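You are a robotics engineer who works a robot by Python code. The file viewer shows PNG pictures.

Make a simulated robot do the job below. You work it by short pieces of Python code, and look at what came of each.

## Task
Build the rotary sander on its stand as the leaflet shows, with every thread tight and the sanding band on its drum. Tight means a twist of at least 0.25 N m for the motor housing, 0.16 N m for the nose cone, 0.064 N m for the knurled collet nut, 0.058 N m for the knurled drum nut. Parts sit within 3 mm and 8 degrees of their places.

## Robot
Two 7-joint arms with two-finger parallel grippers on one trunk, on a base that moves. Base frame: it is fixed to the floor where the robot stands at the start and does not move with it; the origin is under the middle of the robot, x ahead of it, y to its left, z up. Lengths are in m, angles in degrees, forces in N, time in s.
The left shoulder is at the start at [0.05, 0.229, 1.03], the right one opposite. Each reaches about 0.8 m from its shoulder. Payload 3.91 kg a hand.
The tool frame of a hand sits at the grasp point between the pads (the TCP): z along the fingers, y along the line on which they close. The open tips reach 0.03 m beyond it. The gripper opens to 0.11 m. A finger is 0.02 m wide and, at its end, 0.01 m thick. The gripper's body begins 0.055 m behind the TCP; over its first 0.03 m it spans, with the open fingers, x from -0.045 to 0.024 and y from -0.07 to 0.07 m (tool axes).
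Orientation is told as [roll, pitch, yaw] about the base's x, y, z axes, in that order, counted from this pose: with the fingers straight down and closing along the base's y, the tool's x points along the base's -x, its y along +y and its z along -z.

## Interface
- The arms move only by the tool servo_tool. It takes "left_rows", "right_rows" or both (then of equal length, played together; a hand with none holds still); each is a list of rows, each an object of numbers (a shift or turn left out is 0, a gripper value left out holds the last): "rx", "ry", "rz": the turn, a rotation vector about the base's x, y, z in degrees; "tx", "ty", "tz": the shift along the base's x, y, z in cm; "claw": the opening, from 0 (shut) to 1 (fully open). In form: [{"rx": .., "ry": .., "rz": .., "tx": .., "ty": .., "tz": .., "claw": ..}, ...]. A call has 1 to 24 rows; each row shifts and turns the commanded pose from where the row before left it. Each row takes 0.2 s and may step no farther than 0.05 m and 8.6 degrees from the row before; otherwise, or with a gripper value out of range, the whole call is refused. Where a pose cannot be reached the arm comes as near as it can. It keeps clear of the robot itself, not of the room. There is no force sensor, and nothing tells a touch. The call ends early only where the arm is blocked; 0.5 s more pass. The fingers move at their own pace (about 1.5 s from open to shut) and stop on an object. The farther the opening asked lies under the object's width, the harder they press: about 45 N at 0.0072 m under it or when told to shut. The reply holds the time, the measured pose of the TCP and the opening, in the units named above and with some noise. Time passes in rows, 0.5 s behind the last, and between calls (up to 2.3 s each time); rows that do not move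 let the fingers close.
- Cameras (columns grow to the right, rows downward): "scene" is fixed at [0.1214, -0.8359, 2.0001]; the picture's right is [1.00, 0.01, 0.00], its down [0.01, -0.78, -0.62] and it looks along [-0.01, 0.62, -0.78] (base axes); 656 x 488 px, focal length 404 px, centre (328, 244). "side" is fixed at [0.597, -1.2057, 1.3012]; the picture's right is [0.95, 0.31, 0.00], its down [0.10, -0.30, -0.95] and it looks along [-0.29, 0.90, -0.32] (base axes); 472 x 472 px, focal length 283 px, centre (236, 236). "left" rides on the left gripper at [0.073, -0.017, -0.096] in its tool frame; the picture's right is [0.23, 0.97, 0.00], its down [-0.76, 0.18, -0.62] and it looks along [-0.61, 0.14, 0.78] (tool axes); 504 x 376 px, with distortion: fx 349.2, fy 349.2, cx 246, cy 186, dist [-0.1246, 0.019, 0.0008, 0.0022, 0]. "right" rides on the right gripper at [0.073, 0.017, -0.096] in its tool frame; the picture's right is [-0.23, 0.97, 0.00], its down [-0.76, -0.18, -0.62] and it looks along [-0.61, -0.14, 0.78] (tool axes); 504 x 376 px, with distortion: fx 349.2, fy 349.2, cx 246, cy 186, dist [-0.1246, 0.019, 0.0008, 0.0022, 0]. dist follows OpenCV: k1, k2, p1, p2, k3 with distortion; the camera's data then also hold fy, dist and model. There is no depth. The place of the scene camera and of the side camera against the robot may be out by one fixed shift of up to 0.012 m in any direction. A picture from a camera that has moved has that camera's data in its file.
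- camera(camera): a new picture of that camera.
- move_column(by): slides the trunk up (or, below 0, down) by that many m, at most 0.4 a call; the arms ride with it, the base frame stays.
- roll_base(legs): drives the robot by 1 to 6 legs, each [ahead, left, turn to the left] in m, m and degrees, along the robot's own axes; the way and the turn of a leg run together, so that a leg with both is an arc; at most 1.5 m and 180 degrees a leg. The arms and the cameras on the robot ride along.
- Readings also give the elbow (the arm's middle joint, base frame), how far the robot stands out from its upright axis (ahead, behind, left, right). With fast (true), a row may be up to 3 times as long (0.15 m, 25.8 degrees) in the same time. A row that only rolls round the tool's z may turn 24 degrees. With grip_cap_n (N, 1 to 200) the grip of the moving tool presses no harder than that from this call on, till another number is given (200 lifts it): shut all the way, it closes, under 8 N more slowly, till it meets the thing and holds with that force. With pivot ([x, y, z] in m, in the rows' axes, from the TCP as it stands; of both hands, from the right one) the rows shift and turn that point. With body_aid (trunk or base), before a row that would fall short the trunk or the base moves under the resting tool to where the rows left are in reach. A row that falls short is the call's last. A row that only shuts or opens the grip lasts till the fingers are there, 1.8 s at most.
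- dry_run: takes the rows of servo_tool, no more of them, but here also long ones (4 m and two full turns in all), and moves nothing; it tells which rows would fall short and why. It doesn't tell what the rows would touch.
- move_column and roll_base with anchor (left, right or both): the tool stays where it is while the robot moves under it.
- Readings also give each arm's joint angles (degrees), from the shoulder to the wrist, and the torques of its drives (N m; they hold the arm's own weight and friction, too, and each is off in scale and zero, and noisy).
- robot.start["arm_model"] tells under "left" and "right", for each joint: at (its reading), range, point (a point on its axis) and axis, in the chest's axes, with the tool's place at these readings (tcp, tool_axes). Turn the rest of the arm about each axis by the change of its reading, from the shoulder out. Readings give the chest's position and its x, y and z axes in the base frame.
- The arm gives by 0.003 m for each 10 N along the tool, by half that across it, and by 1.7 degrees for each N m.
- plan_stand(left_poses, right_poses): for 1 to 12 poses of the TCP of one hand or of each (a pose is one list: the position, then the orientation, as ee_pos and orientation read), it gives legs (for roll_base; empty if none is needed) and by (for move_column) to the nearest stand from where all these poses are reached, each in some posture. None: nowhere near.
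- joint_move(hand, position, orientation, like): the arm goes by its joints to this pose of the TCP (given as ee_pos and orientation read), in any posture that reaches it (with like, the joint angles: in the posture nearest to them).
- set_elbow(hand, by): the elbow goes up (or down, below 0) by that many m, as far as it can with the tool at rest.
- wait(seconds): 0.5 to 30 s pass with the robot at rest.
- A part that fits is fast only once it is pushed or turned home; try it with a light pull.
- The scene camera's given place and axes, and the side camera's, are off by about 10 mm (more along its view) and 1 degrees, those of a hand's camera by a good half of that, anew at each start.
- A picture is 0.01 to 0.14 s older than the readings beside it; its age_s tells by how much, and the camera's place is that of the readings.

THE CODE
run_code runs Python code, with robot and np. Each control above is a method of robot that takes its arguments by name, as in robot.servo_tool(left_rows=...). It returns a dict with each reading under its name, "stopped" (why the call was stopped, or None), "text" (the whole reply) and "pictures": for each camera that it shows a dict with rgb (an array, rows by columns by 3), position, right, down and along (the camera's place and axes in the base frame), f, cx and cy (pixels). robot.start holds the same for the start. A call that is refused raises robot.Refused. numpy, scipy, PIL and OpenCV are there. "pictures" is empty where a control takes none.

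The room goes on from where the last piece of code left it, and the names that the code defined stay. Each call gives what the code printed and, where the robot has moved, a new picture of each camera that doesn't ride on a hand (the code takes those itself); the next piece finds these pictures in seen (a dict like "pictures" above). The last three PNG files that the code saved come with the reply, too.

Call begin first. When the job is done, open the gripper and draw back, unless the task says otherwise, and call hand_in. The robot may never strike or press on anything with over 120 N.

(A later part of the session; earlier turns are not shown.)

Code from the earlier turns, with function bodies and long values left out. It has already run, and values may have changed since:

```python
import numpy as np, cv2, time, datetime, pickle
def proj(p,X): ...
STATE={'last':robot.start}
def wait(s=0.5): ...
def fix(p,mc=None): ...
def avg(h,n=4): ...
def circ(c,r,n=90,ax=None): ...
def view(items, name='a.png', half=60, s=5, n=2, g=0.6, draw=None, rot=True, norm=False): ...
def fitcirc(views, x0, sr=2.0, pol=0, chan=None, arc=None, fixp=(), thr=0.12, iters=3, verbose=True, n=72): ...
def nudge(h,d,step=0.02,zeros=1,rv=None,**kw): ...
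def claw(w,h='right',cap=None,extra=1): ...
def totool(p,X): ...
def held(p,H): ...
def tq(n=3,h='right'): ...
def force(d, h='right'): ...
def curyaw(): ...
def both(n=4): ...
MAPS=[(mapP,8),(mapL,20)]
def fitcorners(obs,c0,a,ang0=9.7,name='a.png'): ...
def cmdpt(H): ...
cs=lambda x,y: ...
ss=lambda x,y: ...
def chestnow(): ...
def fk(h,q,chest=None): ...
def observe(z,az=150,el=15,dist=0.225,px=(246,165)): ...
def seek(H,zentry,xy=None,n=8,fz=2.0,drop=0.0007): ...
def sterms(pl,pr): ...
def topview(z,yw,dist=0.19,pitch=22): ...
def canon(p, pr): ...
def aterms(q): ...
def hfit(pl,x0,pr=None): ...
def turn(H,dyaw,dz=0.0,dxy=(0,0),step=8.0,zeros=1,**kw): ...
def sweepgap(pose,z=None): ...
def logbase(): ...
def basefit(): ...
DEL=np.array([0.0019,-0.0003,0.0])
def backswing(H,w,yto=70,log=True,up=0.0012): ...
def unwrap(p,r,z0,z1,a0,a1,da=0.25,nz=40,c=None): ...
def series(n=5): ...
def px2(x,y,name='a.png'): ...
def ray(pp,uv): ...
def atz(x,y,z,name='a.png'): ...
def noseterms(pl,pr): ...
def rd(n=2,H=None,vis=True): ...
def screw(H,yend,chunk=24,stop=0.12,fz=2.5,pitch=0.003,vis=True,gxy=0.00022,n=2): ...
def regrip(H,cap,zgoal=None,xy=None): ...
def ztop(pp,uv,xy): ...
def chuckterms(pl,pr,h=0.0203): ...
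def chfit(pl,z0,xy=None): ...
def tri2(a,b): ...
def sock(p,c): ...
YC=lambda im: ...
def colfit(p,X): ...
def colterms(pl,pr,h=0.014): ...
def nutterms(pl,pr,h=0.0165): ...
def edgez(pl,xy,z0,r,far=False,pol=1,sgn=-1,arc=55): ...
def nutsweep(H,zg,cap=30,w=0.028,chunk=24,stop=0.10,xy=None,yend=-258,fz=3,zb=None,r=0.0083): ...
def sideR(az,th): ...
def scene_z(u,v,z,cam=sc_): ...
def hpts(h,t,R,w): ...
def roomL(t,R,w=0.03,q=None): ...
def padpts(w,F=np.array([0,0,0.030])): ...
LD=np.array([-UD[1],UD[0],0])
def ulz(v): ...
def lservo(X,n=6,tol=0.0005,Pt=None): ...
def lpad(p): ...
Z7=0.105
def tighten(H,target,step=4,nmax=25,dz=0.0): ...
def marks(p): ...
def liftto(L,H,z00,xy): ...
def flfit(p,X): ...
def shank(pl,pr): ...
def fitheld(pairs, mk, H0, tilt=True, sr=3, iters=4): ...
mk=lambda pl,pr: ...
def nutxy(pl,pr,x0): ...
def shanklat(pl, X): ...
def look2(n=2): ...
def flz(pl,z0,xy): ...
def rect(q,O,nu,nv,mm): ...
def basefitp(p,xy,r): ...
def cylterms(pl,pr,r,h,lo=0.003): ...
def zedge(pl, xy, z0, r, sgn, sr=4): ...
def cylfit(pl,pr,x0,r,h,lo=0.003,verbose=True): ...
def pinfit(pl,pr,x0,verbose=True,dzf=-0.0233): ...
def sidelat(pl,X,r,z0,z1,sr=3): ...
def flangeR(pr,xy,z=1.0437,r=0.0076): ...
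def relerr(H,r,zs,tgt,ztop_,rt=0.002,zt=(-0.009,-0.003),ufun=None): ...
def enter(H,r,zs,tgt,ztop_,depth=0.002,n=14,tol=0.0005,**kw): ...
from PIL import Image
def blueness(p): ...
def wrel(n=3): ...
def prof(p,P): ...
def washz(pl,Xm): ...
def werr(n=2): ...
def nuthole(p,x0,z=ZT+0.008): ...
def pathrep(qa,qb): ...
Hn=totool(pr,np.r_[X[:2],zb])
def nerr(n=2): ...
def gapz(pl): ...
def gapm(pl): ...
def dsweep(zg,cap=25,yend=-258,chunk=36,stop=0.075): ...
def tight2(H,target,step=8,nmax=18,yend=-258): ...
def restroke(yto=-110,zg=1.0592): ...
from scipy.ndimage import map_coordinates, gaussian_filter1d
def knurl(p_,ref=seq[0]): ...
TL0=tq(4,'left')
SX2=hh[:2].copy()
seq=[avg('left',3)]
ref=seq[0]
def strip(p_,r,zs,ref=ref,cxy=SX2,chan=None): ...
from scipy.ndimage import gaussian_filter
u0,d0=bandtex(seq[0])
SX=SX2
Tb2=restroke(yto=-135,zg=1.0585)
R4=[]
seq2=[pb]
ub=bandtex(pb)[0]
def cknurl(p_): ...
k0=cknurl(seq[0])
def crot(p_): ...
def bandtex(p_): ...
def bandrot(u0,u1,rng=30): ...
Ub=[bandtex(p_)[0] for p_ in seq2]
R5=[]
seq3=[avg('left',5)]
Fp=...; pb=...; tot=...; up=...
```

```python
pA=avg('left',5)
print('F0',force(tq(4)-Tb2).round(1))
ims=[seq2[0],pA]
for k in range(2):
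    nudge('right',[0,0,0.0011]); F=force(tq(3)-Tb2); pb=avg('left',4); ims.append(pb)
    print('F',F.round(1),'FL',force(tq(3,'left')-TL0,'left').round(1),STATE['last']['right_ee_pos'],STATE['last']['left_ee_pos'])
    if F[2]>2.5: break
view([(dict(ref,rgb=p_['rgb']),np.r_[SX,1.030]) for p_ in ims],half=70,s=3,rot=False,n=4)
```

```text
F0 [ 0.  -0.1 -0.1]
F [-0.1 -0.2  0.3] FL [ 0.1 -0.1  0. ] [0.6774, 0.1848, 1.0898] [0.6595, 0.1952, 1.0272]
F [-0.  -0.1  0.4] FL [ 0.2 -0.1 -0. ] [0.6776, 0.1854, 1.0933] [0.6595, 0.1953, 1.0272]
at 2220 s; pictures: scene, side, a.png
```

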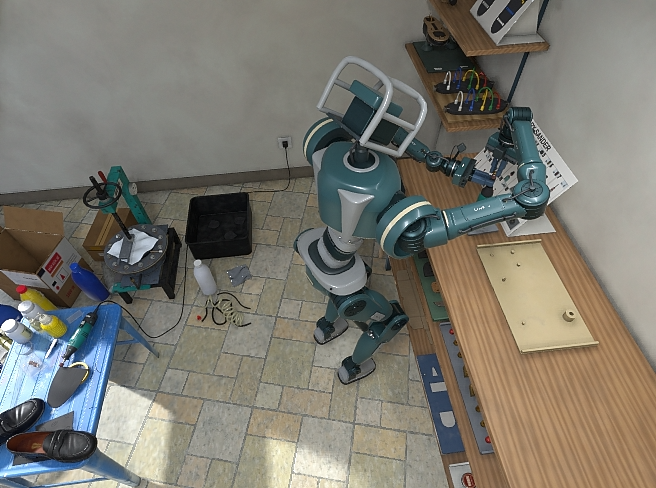

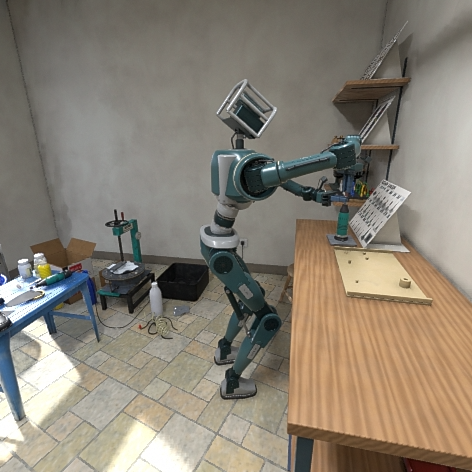

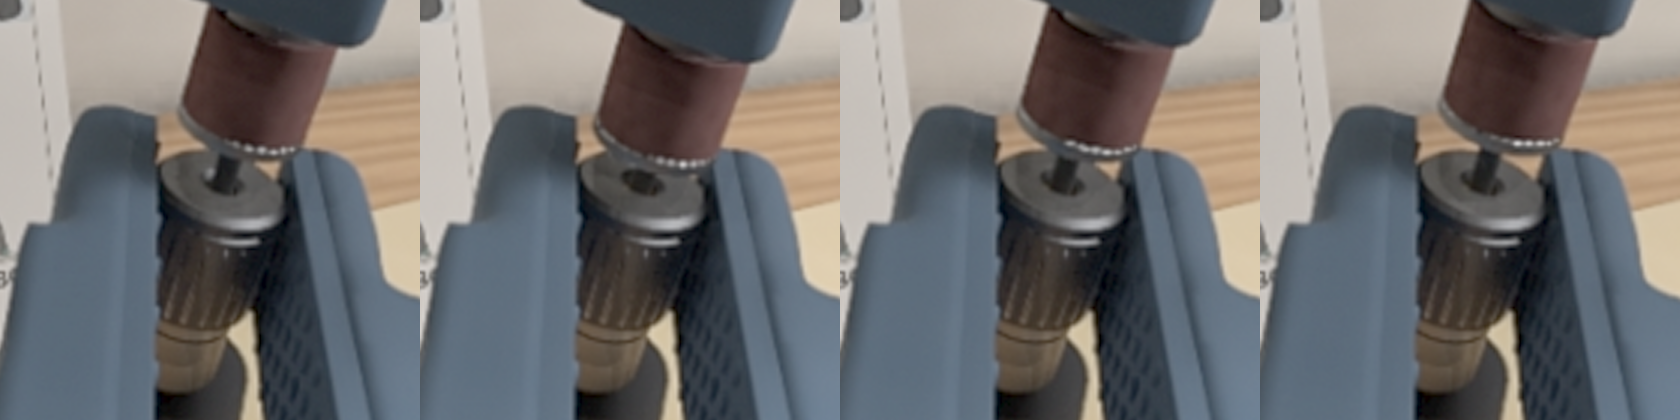

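```python
import cv2
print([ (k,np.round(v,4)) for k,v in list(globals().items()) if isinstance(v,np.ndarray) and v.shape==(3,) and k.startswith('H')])
home=seq2[0]
def flz(p_):
    c0=np.r_[SX2,1.0432]; d=fix(ref)['position']-c0; d[2]=0; d/=np.linalg.norm(d)
    P0=c0+d*0.0076; U=proj(fix(ref),np.array([P0,P0+[0,0,0.001],P0+LD*0.001])); u,v=np.round(U[0]).astype(int)
    up=lambda im:cv2.resize(im.astype(np.float32),None,fx=4,fy=4,interpolation=cv2.INTER_CUBIC)
    f=lambda im:(im[...,0]-im[...,1]).astype(np.float32)/(im.mean(2)+10).astype(np.float32)
    T=up(f(home['rgb'].astype(float))[v-12:v+3,u-20:u+17]); I=up(f(p_['rgb'].astype(float))[v-40:v+14,u-30:u+30])
    r=cv2.matchTemplate(I,T,cv2.TM_CCOEFF_NORMED); j,i=np.unravel_index(r.argmax(),r.shape)
    sh=np.array([i/4-10,j/4-28]); s=np.linalg.solve((U[1:]-U[0]).T,sh); return round(s[0],2),round(s[1],2),round(float(r.max()),2)
print([flz(p_) for p_ in ims], [flz(p_)[0] for p_ in seq2], [flz(p_)[0] for p_ in seq3])
for k in range(3):
    nudge('right',[0,0,0.0013]); F=force(tq(2)-Tb2); pb=avg('left',3); print('up',flz(pb),F.round(1))
view([(dict(ref,rgb=p_['rgb']),np.r_[SX,1.040]) for p_ in (home,pb)],half=60,s=4,rot=False,n=2)
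```

```text
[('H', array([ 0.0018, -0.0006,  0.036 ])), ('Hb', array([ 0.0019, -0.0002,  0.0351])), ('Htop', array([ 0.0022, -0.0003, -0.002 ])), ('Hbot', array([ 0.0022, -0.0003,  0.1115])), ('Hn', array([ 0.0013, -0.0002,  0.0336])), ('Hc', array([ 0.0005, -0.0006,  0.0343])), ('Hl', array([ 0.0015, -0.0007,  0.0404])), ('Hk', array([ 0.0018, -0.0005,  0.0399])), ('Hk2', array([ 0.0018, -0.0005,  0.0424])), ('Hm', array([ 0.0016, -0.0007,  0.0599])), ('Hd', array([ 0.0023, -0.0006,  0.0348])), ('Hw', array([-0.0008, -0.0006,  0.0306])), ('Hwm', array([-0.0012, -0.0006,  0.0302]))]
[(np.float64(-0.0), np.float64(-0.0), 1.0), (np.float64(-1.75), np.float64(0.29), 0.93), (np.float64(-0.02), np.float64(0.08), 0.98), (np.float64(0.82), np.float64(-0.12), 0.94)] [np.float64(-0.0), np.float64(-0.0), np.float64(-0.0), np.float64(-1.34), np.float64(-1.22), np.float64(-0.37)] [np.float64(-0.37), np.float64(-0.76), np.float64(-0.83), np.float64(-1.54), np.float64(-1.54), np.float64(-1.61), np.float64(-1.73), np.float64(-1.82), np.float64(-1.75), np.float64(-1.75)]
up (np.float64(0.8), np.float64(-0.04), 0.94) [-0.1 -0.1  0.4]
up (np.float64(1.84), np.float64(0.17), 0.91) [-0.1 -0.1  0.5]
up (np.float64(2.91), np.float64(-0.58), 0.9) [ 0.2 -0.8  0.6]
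at 2223 s; pictures: scene, side, a.png
```

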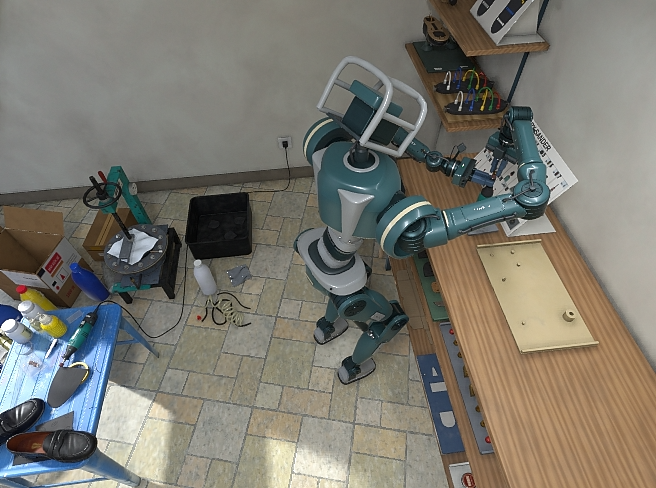

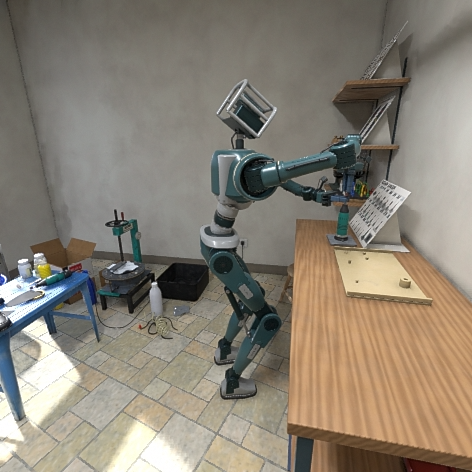

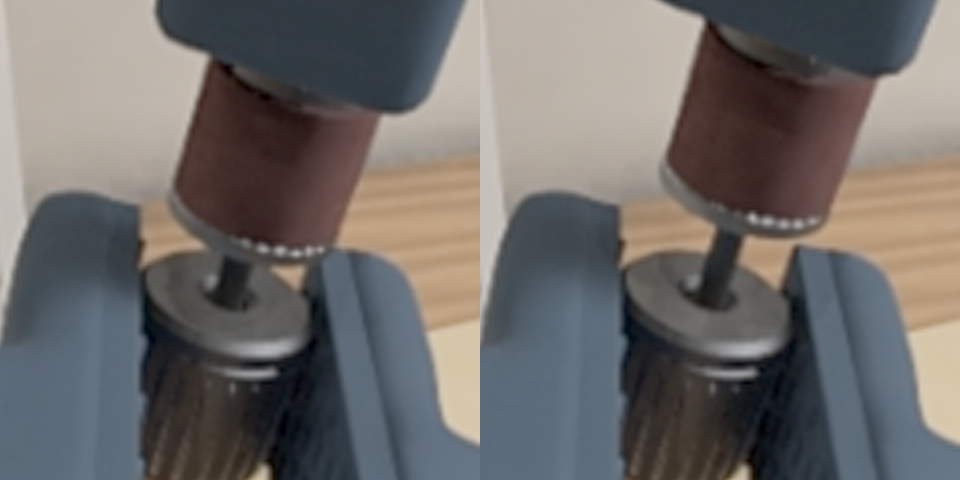

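```python
def pushhome(fmax=9,zmin=-0.9,n=14,step=0.001):
    F=force(tq(2)-Tb2)
    for k in range(n):
        dxy=np.clip(-F[:2]*0.0004,-0.0005,0.0005)
        nudge('right',[dxy[0],dxy[1],-step]); F=force(tq(2)-Tb2); pb=avg('left',3); z=flz(pb); print('down',tuple(map(float,z)),F.round(1),STATE['last']['right_ee_pos'][2],STATE['last']['left_ee_pos'][2])
        if F[2]<-fmax or z[0]<zmin: break
    return pb
pb=pushhome()
```

```text
down (2.85, -0.77, 0.9) [ 0.3 -0.9 -0. ] 1.0944 1.0272
down (1.3, 0.36, 0.92) [ 0.1  0.3 -0.2] 1.0921 1.0272
down (-0.02, 0.52, 0.98) [ 0.   0.1 -0.1] 1.0898 1.0272
down (0.09, 0.46, 0.97) [-0.1 -0.   0.2] 1.0899 1.0272
down (-1.68, 0.4, 0.94) [-0.1  0.1 -0. ] 1.0903 1.0272
at 2229 s; pictures: scene, side
```

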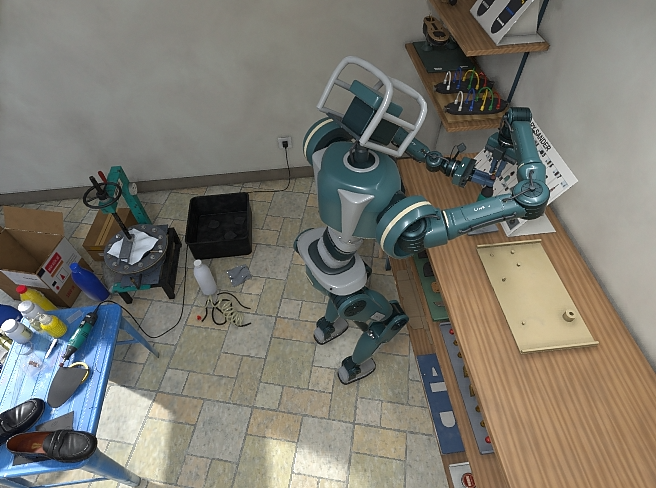

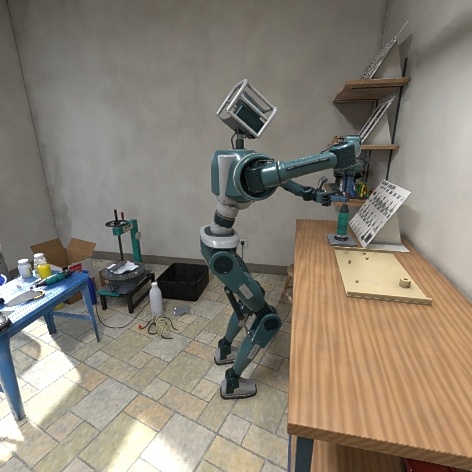

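```python
def flz(p_,guess=0.0):
    c0=np.r_[SX2,1.0432]; d=fix(ref)['position']-c0; d[2]=0; d/=np.linalg.norm(d)
    P0=c0+d*0.0076; U=proj(fix(ref),np.array([P0,P0+[0,0,0.001],P0+LD*0.001])); u,v=np.round(U[0]).astype(int)
    up=lambda im:cv2.resize(im.astype(np.float32),None,fx=4,fy=4,interpolation=cv2.INTER_CUBIC)
    f=lambda im:(im[...,0]-im[...,1]).astype(np.float32)/(im.mean(2)+10).astype(np.float32)
    T=up(f(home['rgb'].astype(float))[v-12:v+3,u-20:u+17]); I=up(f(p_['rgb'].astype(float))[v-72:v+24,u-32:u+42])
    r=cv2.matchTemplate(I,T,cv2.TM_CCOEFF_NORMED); j,i=np.unravel_index(r.argmax(),r.shape)
    sh=np.array([i/4-12,j/4-60]); s=np.linalg.solve((U[1:]-U[0]).T,sh); return round(float(s[0]),2),round(float(s[1]),2),round(float(r.max()),2)
F=force(tq(2)-Tb2)
for k in range(5):
    dxy=np.clip(-F[:2]*0.0004,-0.0005,0.0005)
    nudge('right',[dxy[0],dxy[1],0.002]); F=force(tq(2)-Tb2); pb=avg('left',3); print('up',flz(pb),F.round(1),STATE['last']['right_ee_pos'][2])
pu=pb
wait(1.0)
pb=pushhome(step=0.0012)
view([(dict(ref,rgb=p_['rgb']),np.r_[SX,1.040]) for p_ in (pu,pb)],half=60,s=4,rot=False,n=2)
```

```text
up (0.01, 0.35, 0.97) [-0.3  1.1  1.1] 1.0921
up (2.29, -0.06, 0.9) [-0.1 -0.1  0.4] 1.0939
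up (4.3, -0.19, 0.86) [-0.3 -0.1  0.5] 1.0962
up (6.3, 0.55, 0.86) [-0.2  0.   0.5] 1.0979
up (8.62, 0.33, 0.88) [-0.2 -0.2  0.5] 1.0998
down (7.43, 0.34, 0.88) [-0.   0.2 -0. ] 1.0987 1.0272
down (6.39, 0.57, 0.86) [-0.1 -0.   0. ] 1.098 1.0272
down (5.66, 0.72, 0.84) [ 0.7 -0.  -0.6] 1.0976 1.0272
down (3.99, 0.25, 0.86) [ 0.3  0.1 -0.5] 1.0955 1.0272
down (2.58, 0.37, 0.9) [ 0.2  0.1 -0.5] 1.0938 1.0272
down (2.16, -0.35, 0.91) [-0.1  0.   0.4] 1.0946 1.0272
down (1.06, -0.31, 0.94) [-0.1  0.   0.1] 1.0927 1.0272
down (-0.54, 0.2, 0.97) [-0.1  0.1 -0.3] 1.0918 1.0272
down (-1.69, 0.05, 0.92) [-0.1 -0.1  0.3] 1.0909 1.0272
at 2245 s; pictures: scene, side, a.png
```

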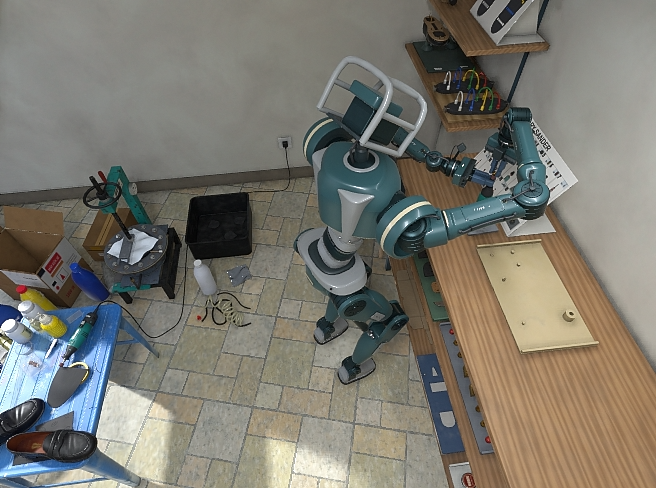

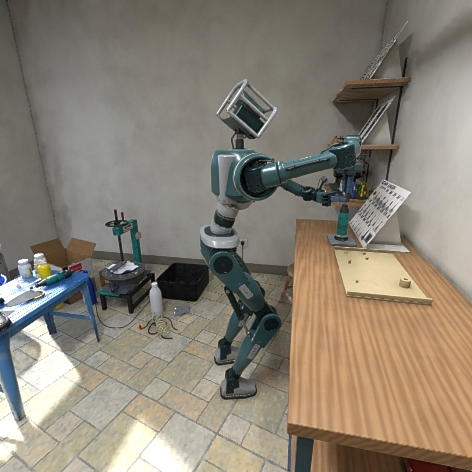

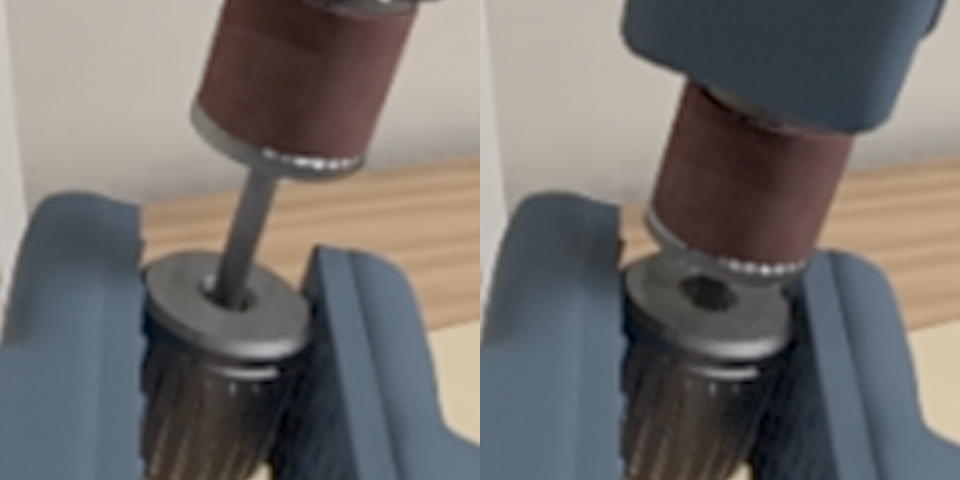

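```python
pb=pushhome(fmax=6,zmin=-5.5,n=8,step=0.001)
view([(dict(ref,rgb=p_['rgb']),np.r_[SX,1.040]) for p_ in (home,pb)],half=60,s=4,rot=False,n=2)
```

```text
down (-2.75, -0.07, 0.89) [-0.1  0.1 -0.1] 1.088 1.0272
down (-3.05, -0.07, 0.88) [-0.2  0.2 -2.7] 1.0878 1.0271
down (-3.16, -0.01, 0.88) [-0.3  0.1 -5. ] 1.0896 1.0278
down (-3.05, -0.07, 0.89) [ 0.6 -0.4 -8.4] 1.0892 1.0278
at 2250 s; pictures: scene, side, a.png
```

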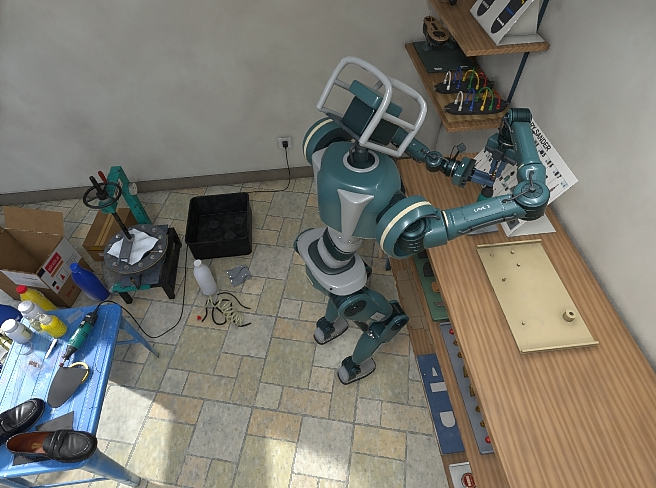

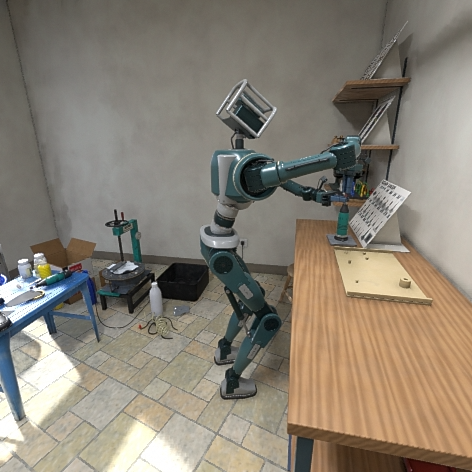

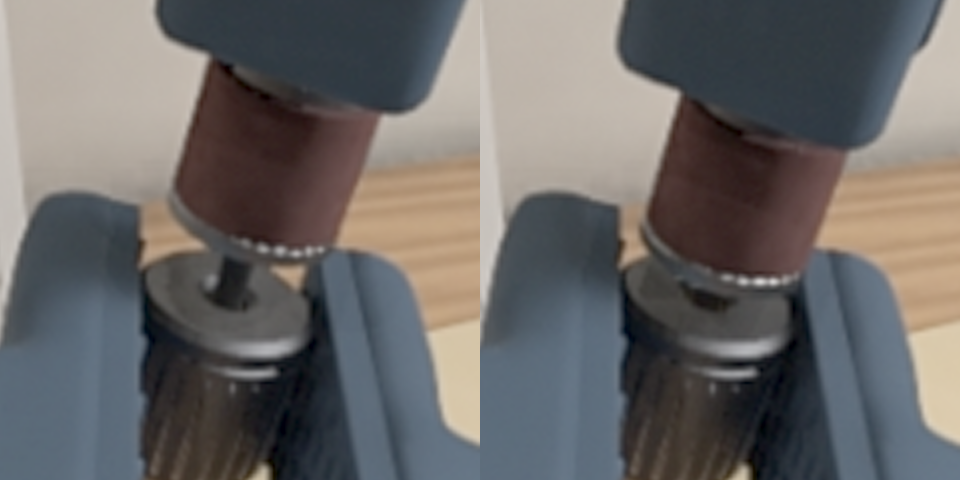

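```python
for k in range(7):
    nudge('right',[0,0,0.0011]); F=force(tq(2)-Tb2); pb=avg('left',3); z=flz(pb); print('up',z,F.round(1),STATE['last']['right_ee_pos'][2],STATE['last']['left_ee_pos'][2])
    if F[2]>2.5 or z[0]>-2.0: break
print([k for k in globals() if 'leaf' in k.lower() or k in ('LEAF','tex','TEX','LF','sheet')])
import os; print(os.listdir('.'))
```

```text
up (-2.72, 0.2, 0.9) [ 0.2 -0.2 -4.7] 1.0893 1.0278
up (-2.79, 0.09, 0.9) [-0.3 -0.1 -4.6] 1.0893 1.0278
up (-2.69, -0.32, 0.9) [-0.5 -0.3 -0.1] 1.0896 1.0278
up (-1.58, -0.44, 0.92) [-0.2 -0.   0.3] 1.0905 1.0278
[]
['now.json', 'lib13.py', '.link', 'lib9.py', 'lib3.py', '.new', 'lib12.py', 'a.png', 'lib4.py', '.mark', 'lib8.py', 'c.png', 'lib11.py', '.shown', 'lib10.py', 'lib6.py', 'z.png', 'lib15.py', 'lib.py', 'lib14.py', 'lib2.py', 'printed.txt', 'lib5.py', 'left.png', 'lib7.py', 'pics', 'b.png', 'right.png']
at 2254 s; pictures: scene, side
```

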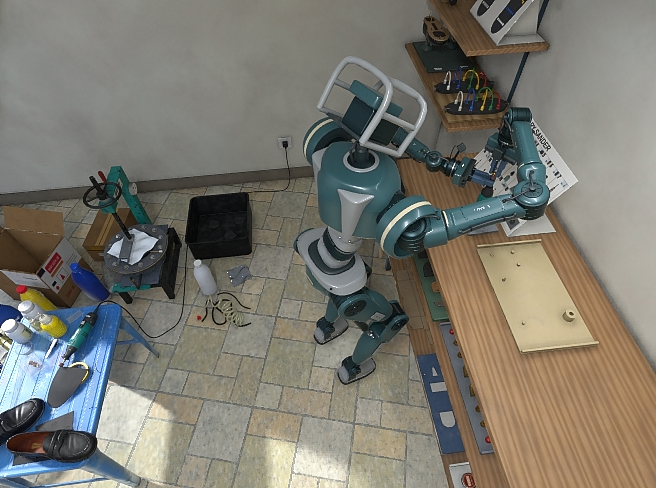

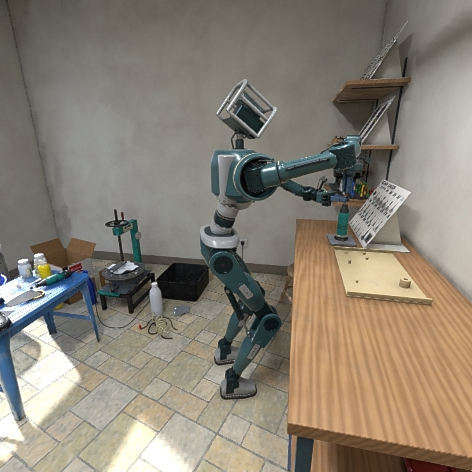

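```python
for m in MAPS:
    print(type(m), {k:(np.shape(v) if hasattr(v,'shape') else v) for k,v in m.items()} if isinstance(m,dict) else [np.shape(v) for v in m])
pl=avg('left',6); pr=avg('right',4)
Image.fromarray(np.clip(pl['rgb'],0,255).astype(np.uint8)).resize((1008,752),Image.LANCZOS).save('b.png')
Image.fromarray(np.clip(pr['rgb'],0,255).astype(np.uint8)).resize((1008,752),Image.LANCZOS).save('c.png')
```

```text
<class 'tuple'> [(), ()]
<class 'tuple'> [(), ()]
at 2254 s; pictures: b.png, c.png
```

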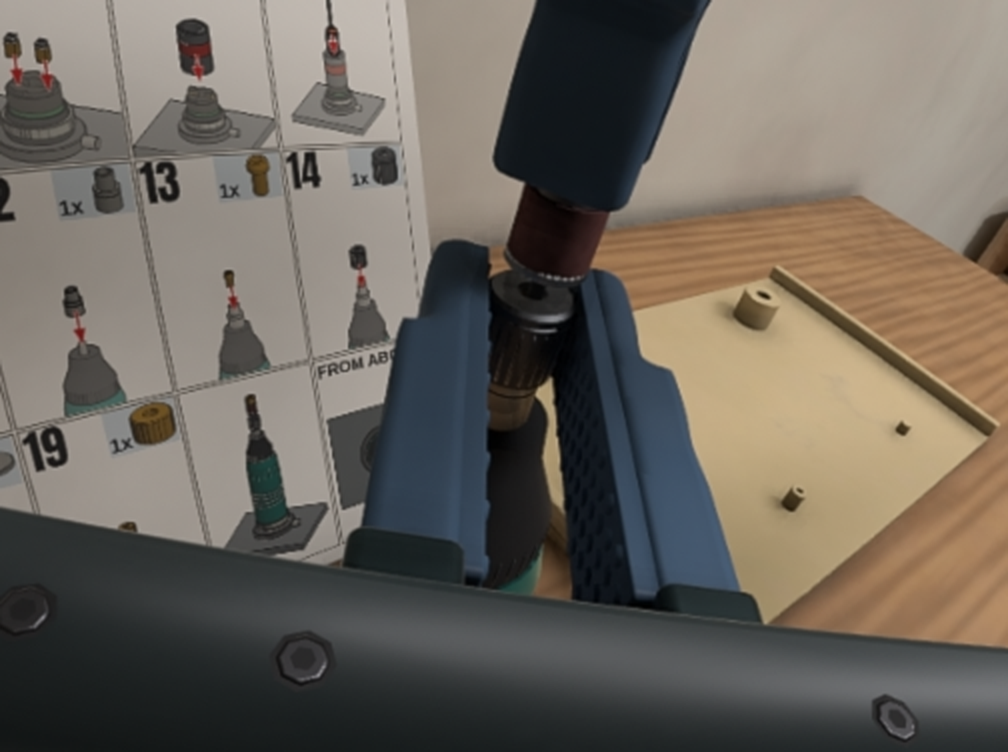

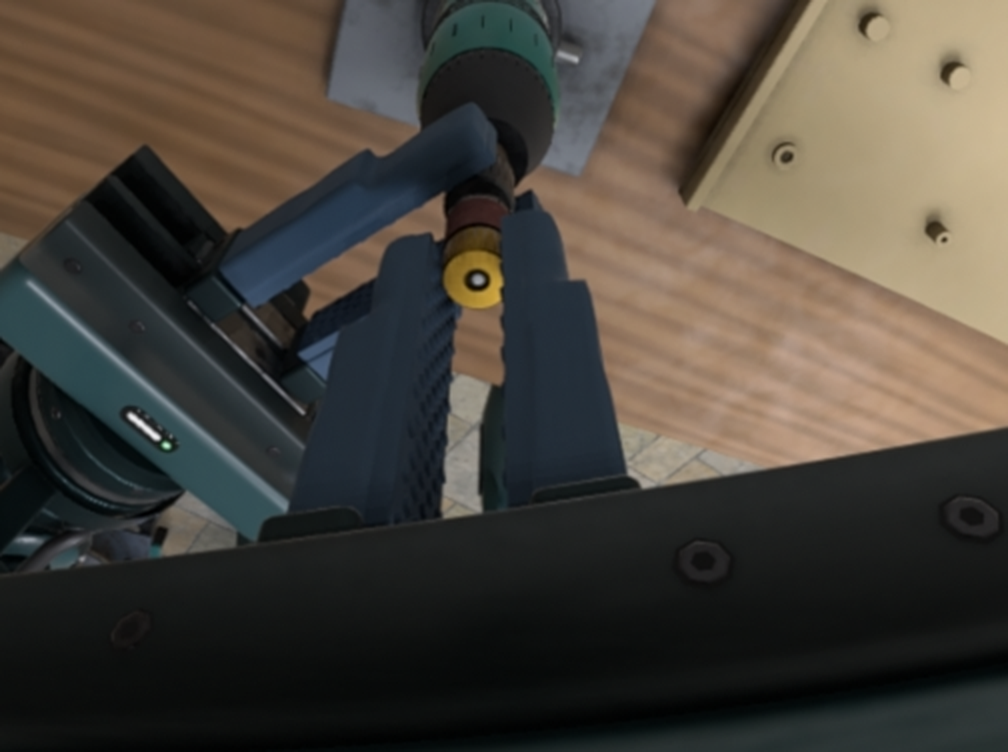

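```python
F=force(tq(2)-Tb2)
for k in range(6):
    dxy=np.clip(-F[:2]*0.0004,-0.0005,0.0005)
    nudge('right',[dxy[0],dxy[1],0.004],step=0.002); F=force(tq(2)-Tb2); print('up',F.round(1),STATE['last']['right_ee_pos'])
pl,pr=both()
print(held(pr,Hn))
view([(pl,np.r_[SX,1.045]),(pr,np.r_[SX,1.05])],half=75,s=4,rot=False,n=2)
```

```text
up [-0.4  0.1  0.1] [0.6766, 0.1846, 1.0948]
up [ 0.5 -0.6  0.5] [0.6782, 0.1849, 1.0982]
up [-0.2 -0.1  0.6] [0.6769, 0.1858, 1.1015]
up [-0.1 -0.   0.2] [0.6766, 0.1848, 1.1047]
up [-0.2 -0.   0.5] [0.6757, 0.1849, 1.1099]
up [-0.1 -0.  -0. ] [0.6763, 0.1854, 1.114]
 loc [0, 100] corr mm [ 0.07 -1.34 -1.77] deg [-0.03  0.02 -0.12] med px 0.11
 loc [25, 0] corr mm [-0.96 -0.44  0.29] deg [-0.03  0.06  0.  ] med px 0.14
[0.6766 0.1853 1.0817]
at 2263 s; pictures: scene, side, a.png
```

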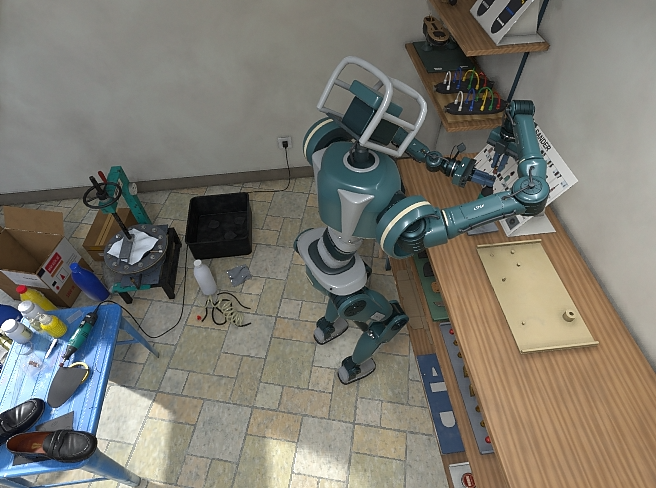

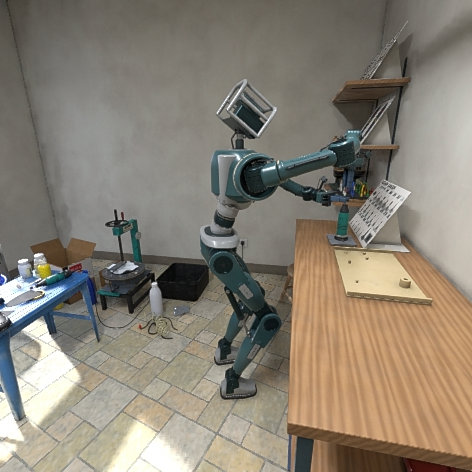

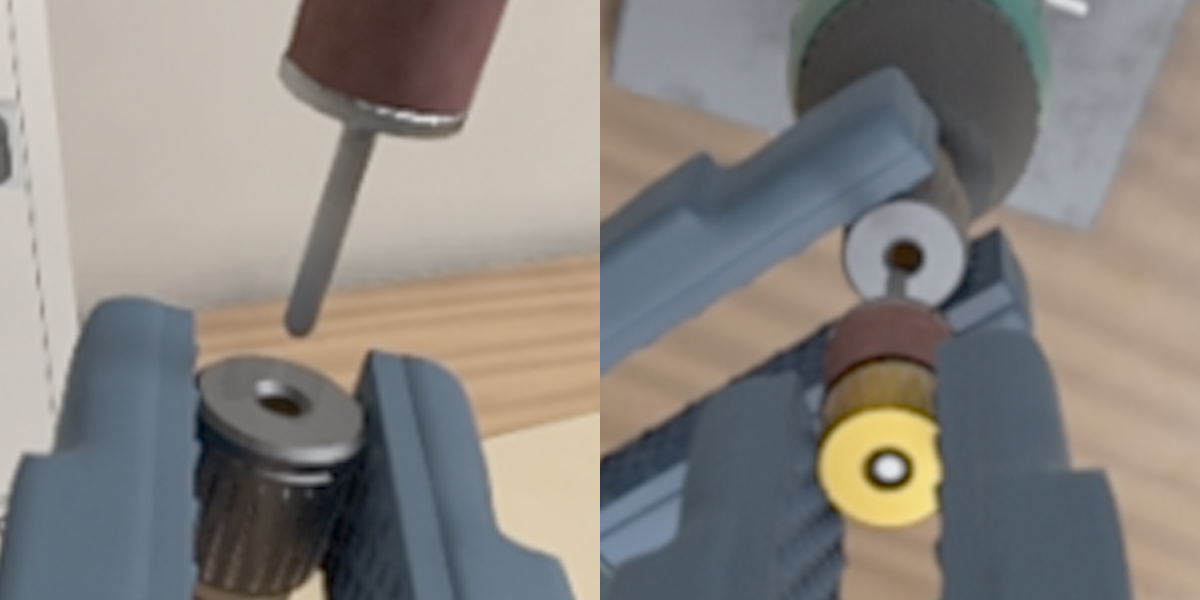

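```python
nudge('right',[0,0,0.035],step=0.01); wait(2.0)
nudge('right',[0,0,-0.035],step=0.01)
pl,pr=both()
Xn=held(pr,Hn)
hl=fitcirc([pl,pr],[*SX,1.0343,0.0023],sr=3,pol=1); print('hole',hl)
# shank: side offsets in each camera at two heights
Xt=Xn-[0,0,0.0405]
def shank(pl,pr,Xt,z0,z1):
    X=Xt.copy()
    for it in range(2):
        a=sidelat(pl,X,0.0015,z0,z1); b=sidelat(pr,X,0.0015,z0,z1)
        S=[]
        for p_ in (pl,pr):
            c=fix(p_)['position']-X; s=np.array([-c[1],c[0],0]); S.append(s/np.linalg.norm(s))
        X[:2]+=np.linalg.solve(np.array(S)[:,:2],[a@S[0],b@S[1]])
    return X,a,b
print(Xn,Xt)
print(sidelat(pl,Xt,0.0015,0.002,0.007)*1000,sidelat(pl,Xt,0.0015,0.014,0.019)*1000)
view([(pl,np.r_[SX,1.042]),(pr,np.r_[SX,1.04])],half=45,s=7,rot=False,n=2,draw=[circ(hl[:3],hl[3],20),circ(Xt,0.0015,12),circ(Xt+[0,0,0.01],0.0015,12)])
```

```text
loc [0, 101] corr mm [ 0.1  -1.31 -1.72] deg [-0.02  0.02 -0.13] med px 0.11
 loc [26, 0] corr mm [-0.9  -1.33  0.42] deg [-0.09  0.06  0.01] med px 0.1
circle [0.6757 0.1845 1.0351 0.0026] n 119 med px 0.19
hole [0.6757 0.1845 1.0351 0.0026]
[0.678  0.1843 1.0818] [0.678  0.1843 1.0413]
[-0.5283 -0.6045  0.    ] [-0.5433 -0.6217  0.    ]
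at 2268 s; pictures: scene, side, a.png
```

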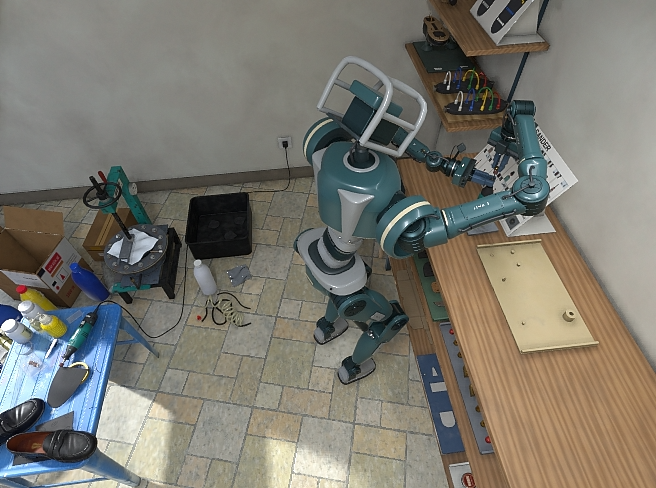

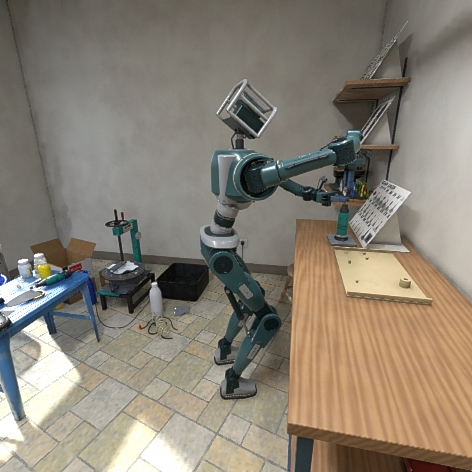

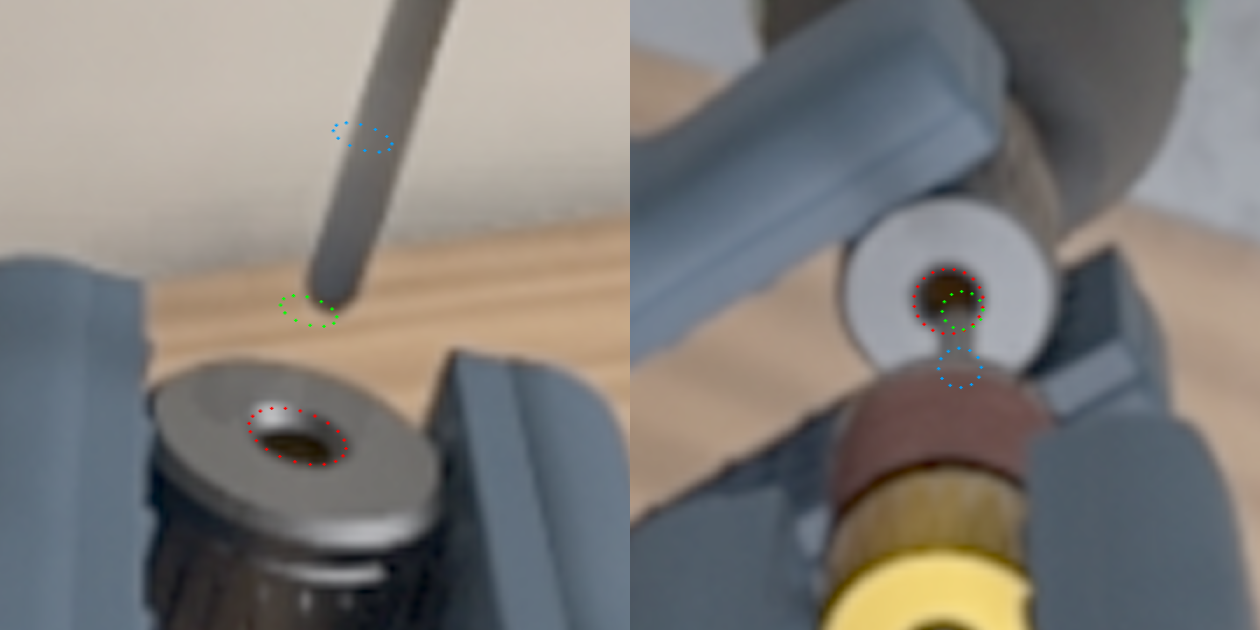

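```python
Xs=Xt+np.array([-0.00055,-0.0006,0.0003]); Ht=totool(pr,Xs); print(Ht)
def serr(n=2):
    pl,pr=look2(n); X=held(pr,Ht); S=[]; E=[]
    hL=fitcirc([pl],[*hl[:3],0.0026],sr=3,pol=1,fixp=(2,3),verbose=False) if X[2]>1.0375 else None
    if hL is not None: STATE['hL']=totool(pl,hL[:3])
    gL=held(pl,STATE['hL'])
    gR=fitcirc([pr],[*hl[:2],1.0345,0.008],sr=3,pol=-1,arc=(0,110),fixp=(2,3),verbose=False)[:3]
    z0=max(X[2]+0.0015,1.0375)-X[2]
    for p_,g_,zz in ((pl,gL,(z0+0.003,z0+0.009)),(pr,gR,(z0,z0+0.004))):
        c=fix(p_)['position']-X; s=np.array([-c[1],c[0],0]); s/=np.linalg.norm(s); S.append(s[:2])
        Y=X+sidelat(p_,X,0.00125,*zz); E.append((g_-Y)@s)
    e=np.linalg.solve(np.array(S),E); return np.r_[e,1.0345-X[2]],pl,pr,X,gR
for i in range(10):
    F=force(tq(2)-Tb2); e,pl,pr,X,gR=serr(); print('e',(e*1000).round(2),'abs',((hl[:2]-X[:2])*1000).round(2),'gR',((gR[:2]-hl[:2])*1000).round(2),'F',F.round(1))
    if F[2]<-1.8: nudge('right',[e[0]*0.5,e[1]*0.5,0.0018]); continue
    if e[2]>0.0025: print('in'); break
    if np.linalg.norm(e[:2])>0.004: print('odd'); break
    if np.linalg.norm(e[:2])<0.0007 and e[2]>-0.003 or e[2]>0.0003: nudge('right',[e[0]*0.6,e[1]*0.6,min(e[2],0)*0.7-0.0015])
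    else: nudge('right',[e[0]*0.8,e[1]*0.8,np.clip(e[2]+0.0015,-0.004,0.001)])
view([(pl,np.r_[SX,1.042]),(pr,np.r_[SX,1.04])],half=45,s=6,rot=False,n=2)
```

```text
[0.0005 0.0001 0.0738]
e [-1.17  0.16 -7.32] abs [-1.56  0.71] gR [-0.18 -0.04] F [-0.   0.1  0.1]
e [ 0.05  0.34 -2.84] abs [-0.21  1.05] gR [-0.07 -0.14] F [ 0.1  0.1 -0.2]
e [0.38 0.31 1.43] abs [0.01 1.2 ] gR [ 0.01 -0.11] F [-0.1  0.   0.1]
e [-1.11 -0.04  3.15] abs [-0.91  0.3 ] gR [ 0.06 -0.21] F [-0.   0.1 -0. ]
in
at 2271 s; pictures: scene, side, a.png
```

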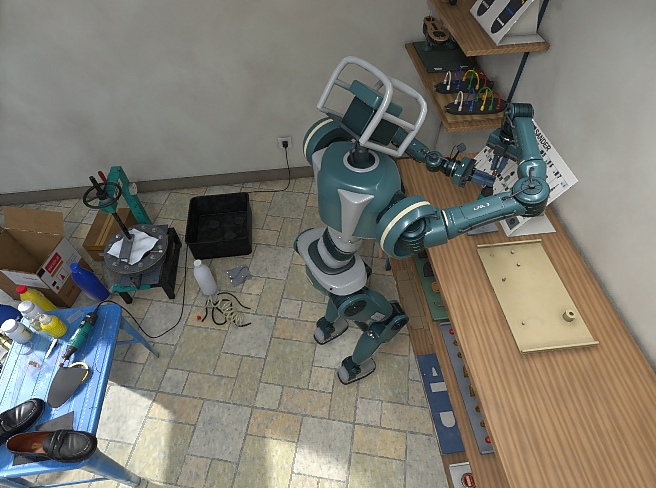

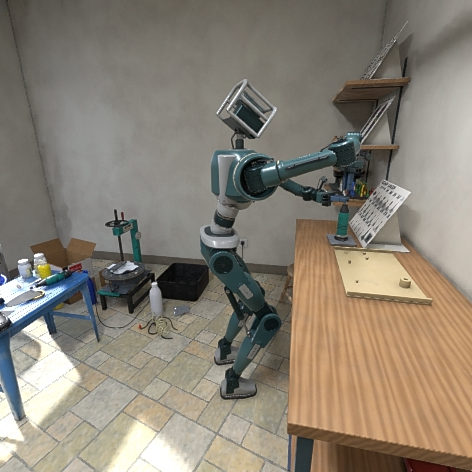

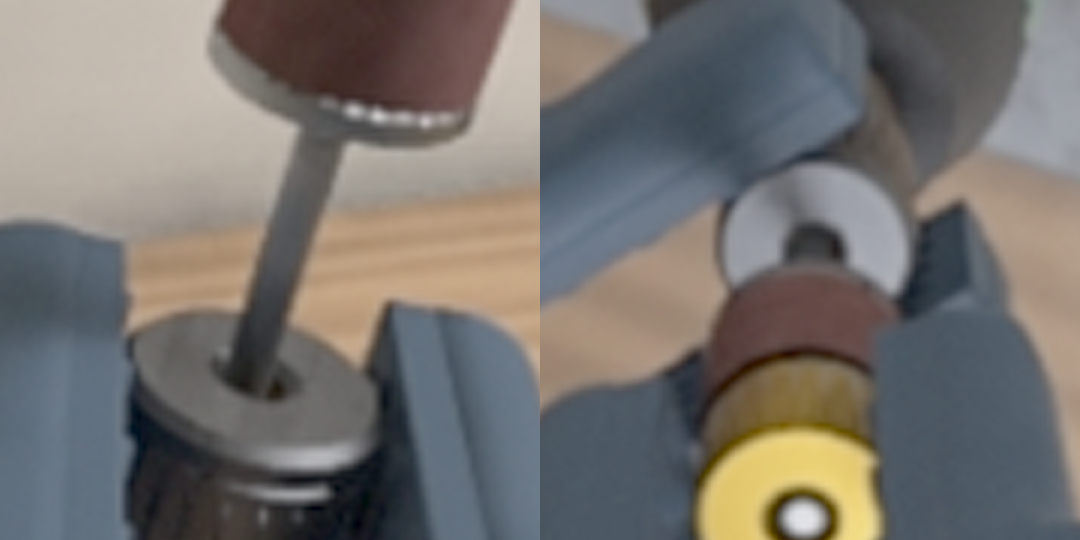

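```python
nudge('right',[e[0]*0.6,e[1]*0.6,-0.001])
pb=pushhome(fmax=6,zmin=-2.0,n=16,step=0.0012)
view([(dict(ref,rgb=p_['rgb']),np.r_[SX,1.040]) for p_ in (home,pb)],half=60,s=4,rot=False,n=2)
```

```text
down (10.0, -0.07, 0.87) [-0.3 -0.1 -0. ] 1.1015 1.0278
down (9.24, 0.24, 0.87) [-0.1  0.1 -0.2] 1.1013 1.0278
down (7.88, 0.12, 0.88) [-0.1  0.1 -0. ] 1.0996 1.0278
down (6.66, -0.14, 0.87) [-0.1  0.  -0.1] 1.0995 1.0278
down (6.13, 0.41, 0.86) [-0.1  0.   0.1] 1.0983 1.0278
down (4.44, 0.46, 0.85) [-0.2  0.1 -0.2] 1.0968 1.0278
down (1.94, -0.24, 0.9) [-0.1 -0.1  0.1] 1.0953 1.0278
down (0.88, -0.36, 0.94) [-0.1  0.2 -0.4] 1.0928 1.0278
down (-0.03, -0.27, 0.98) [-0.2  0.   0.5] 1.0915 1.0278
down (-0.11, -0.38, 0.98) [-0.1  0.   0. ] 1.0914 1.0278
down (-1.77, 0.81, 0.94) [-0.1  0.3  0.1] 1.0904 1.0278
down (-3.11, 0.17, 0.9) [-0.2  0.3 -0.4] 1.0899 1.0278
at 2285 s; pictures: scene, side, a.png
```

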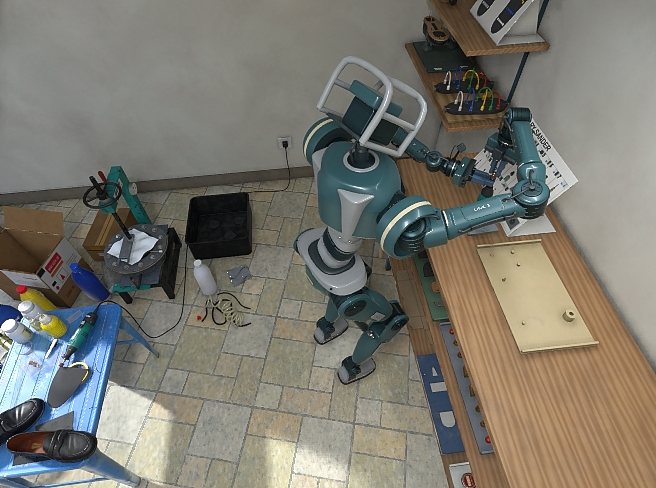

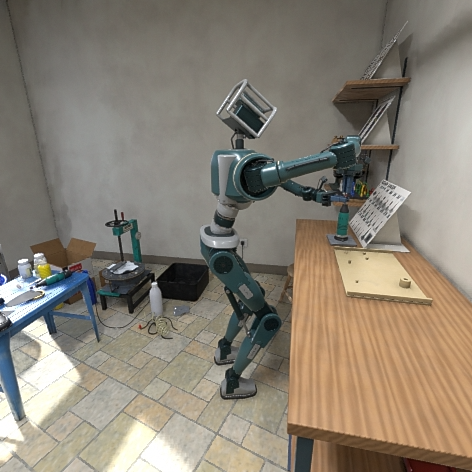

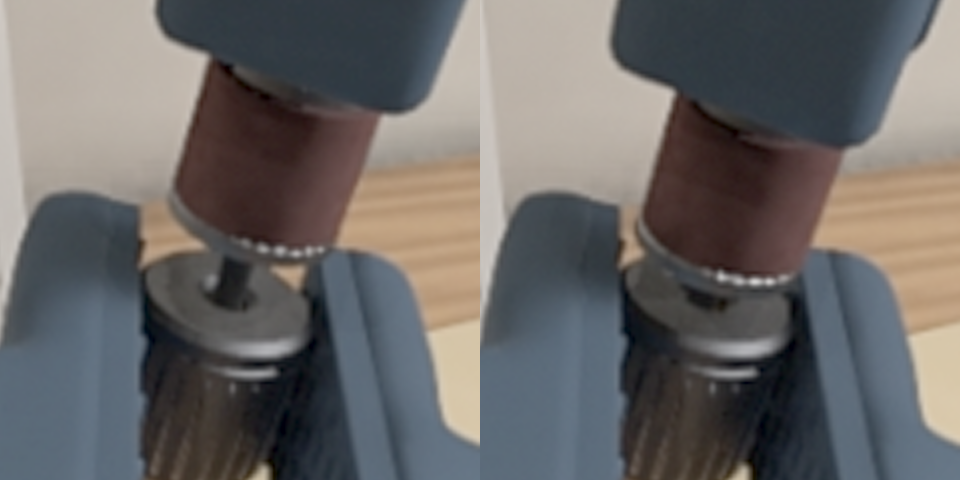

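```python
nudge('right',[0,0,0.011],step=0.003)
turn(Hn-DEL,-152-curyaw())
claw(0.026,h='left',extra=2)
Tb2=tq(4)
pb=pushhome(fmax=13,zmin=-6,n=18,step=0.0012)
for k in range(9):
    nudge('right',[0,0,0.0013]); F=force(tq(2)-Tb2); pb=avg('left',3); z=flz(pb); print('up',z,F.round(1))
    if F[2]>2.5 or z[0]>-1.0: break
view([(dict(ref,rgb=p_['rgb']),np.r_[SX,1.030]) for p_ in (home,pb)],half=75,s=4,rot=False,n=2)
```

```text
down (7.0, 0.48, 0.86) [ 0.2  0.2 -0.1] 1.0992 1.026
down (5.82, 0.06, 0.85) [ 0.2  0.3 -0.1] 1.0968 1.026
down (4.25, -0.81, 0.89) [ 0.2  0.2 -0.1] 1.0957 1.026
down (3.11, -0.61, 0.91) [0.1 0.1 0.5] 1.0948 1.026
down (1.89, -1.3, 0.95) [ 0.1  0.1 -0. ] 1.0938 1.026
down (1.35, -0.67, 0.96) [-0.1  0.2  0. ] 1.0933 1.026
down (0.02, -0.08, 0.96) [ 0.1  0.3 -0.1] 1.092 1.026
down (-1.49, 0.02, 0.9) [ 0.1  0.3 -0.2] 1.0901 1.026
down (-2.43, -0.16, 0.88) [ 0.2  0.1 -0.3] 1.0896 1.026
down (-2.38, 0.03, 0.88) [-0.   0.1 -0.7] 1.0896 1.026
down (-2.64, 0.3, 0.89) [ 0.   0.3 -4.3] 1.0894 1.0261
down (-2.98, 0.47, 0.87) [ 0.   0.7 -7.9] 1.0892 1.0262
down (-3.16, 0.42, 0.88) [-0.2  0.6 -9.4] 1.0892 1.0263
down (-3.18, 0.07, 0.86) [  0.    0.3 -11.1] 1.0883 1.0268
down (-3.23, -0.12, 0.87) [ -0.1   0.1 -11.3] 1.0883 1.0269
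down (-3.39, -0.69, 0.85) [ -0.3  -0.1 -12.7] 1.0883 1.0269
down (-3.21, -0.2, 0.86) [  0.3   0.1 -17.2] 1.0887 1.027
up (-3.44, -0.09, 0.85) [  0.2   0.3 -14.8]
up (-3.2, 0.58, 0.87) [  0.    0.2 -13. ]
up (-3.08, 0.88, 0.86) [ 0.1  0.4 -9.1]
up (-2.92, 0.23, 0.86) [ 0.1 -0.  -7.5]
up (-2.79, -1.13, 0.89) [ 0.1  0.  -5.6]
up (-2.79, -1.13, 0.89) [ 0.1  0.  -4. ]
up (-2.54, -0.97, 0.88) [-0.  -0.  -0.7]
up (-0.98, -0.45, 0.89) [-0.  -0.1  0.7]
at 2315 s; pictures: scene, side, a.png
```

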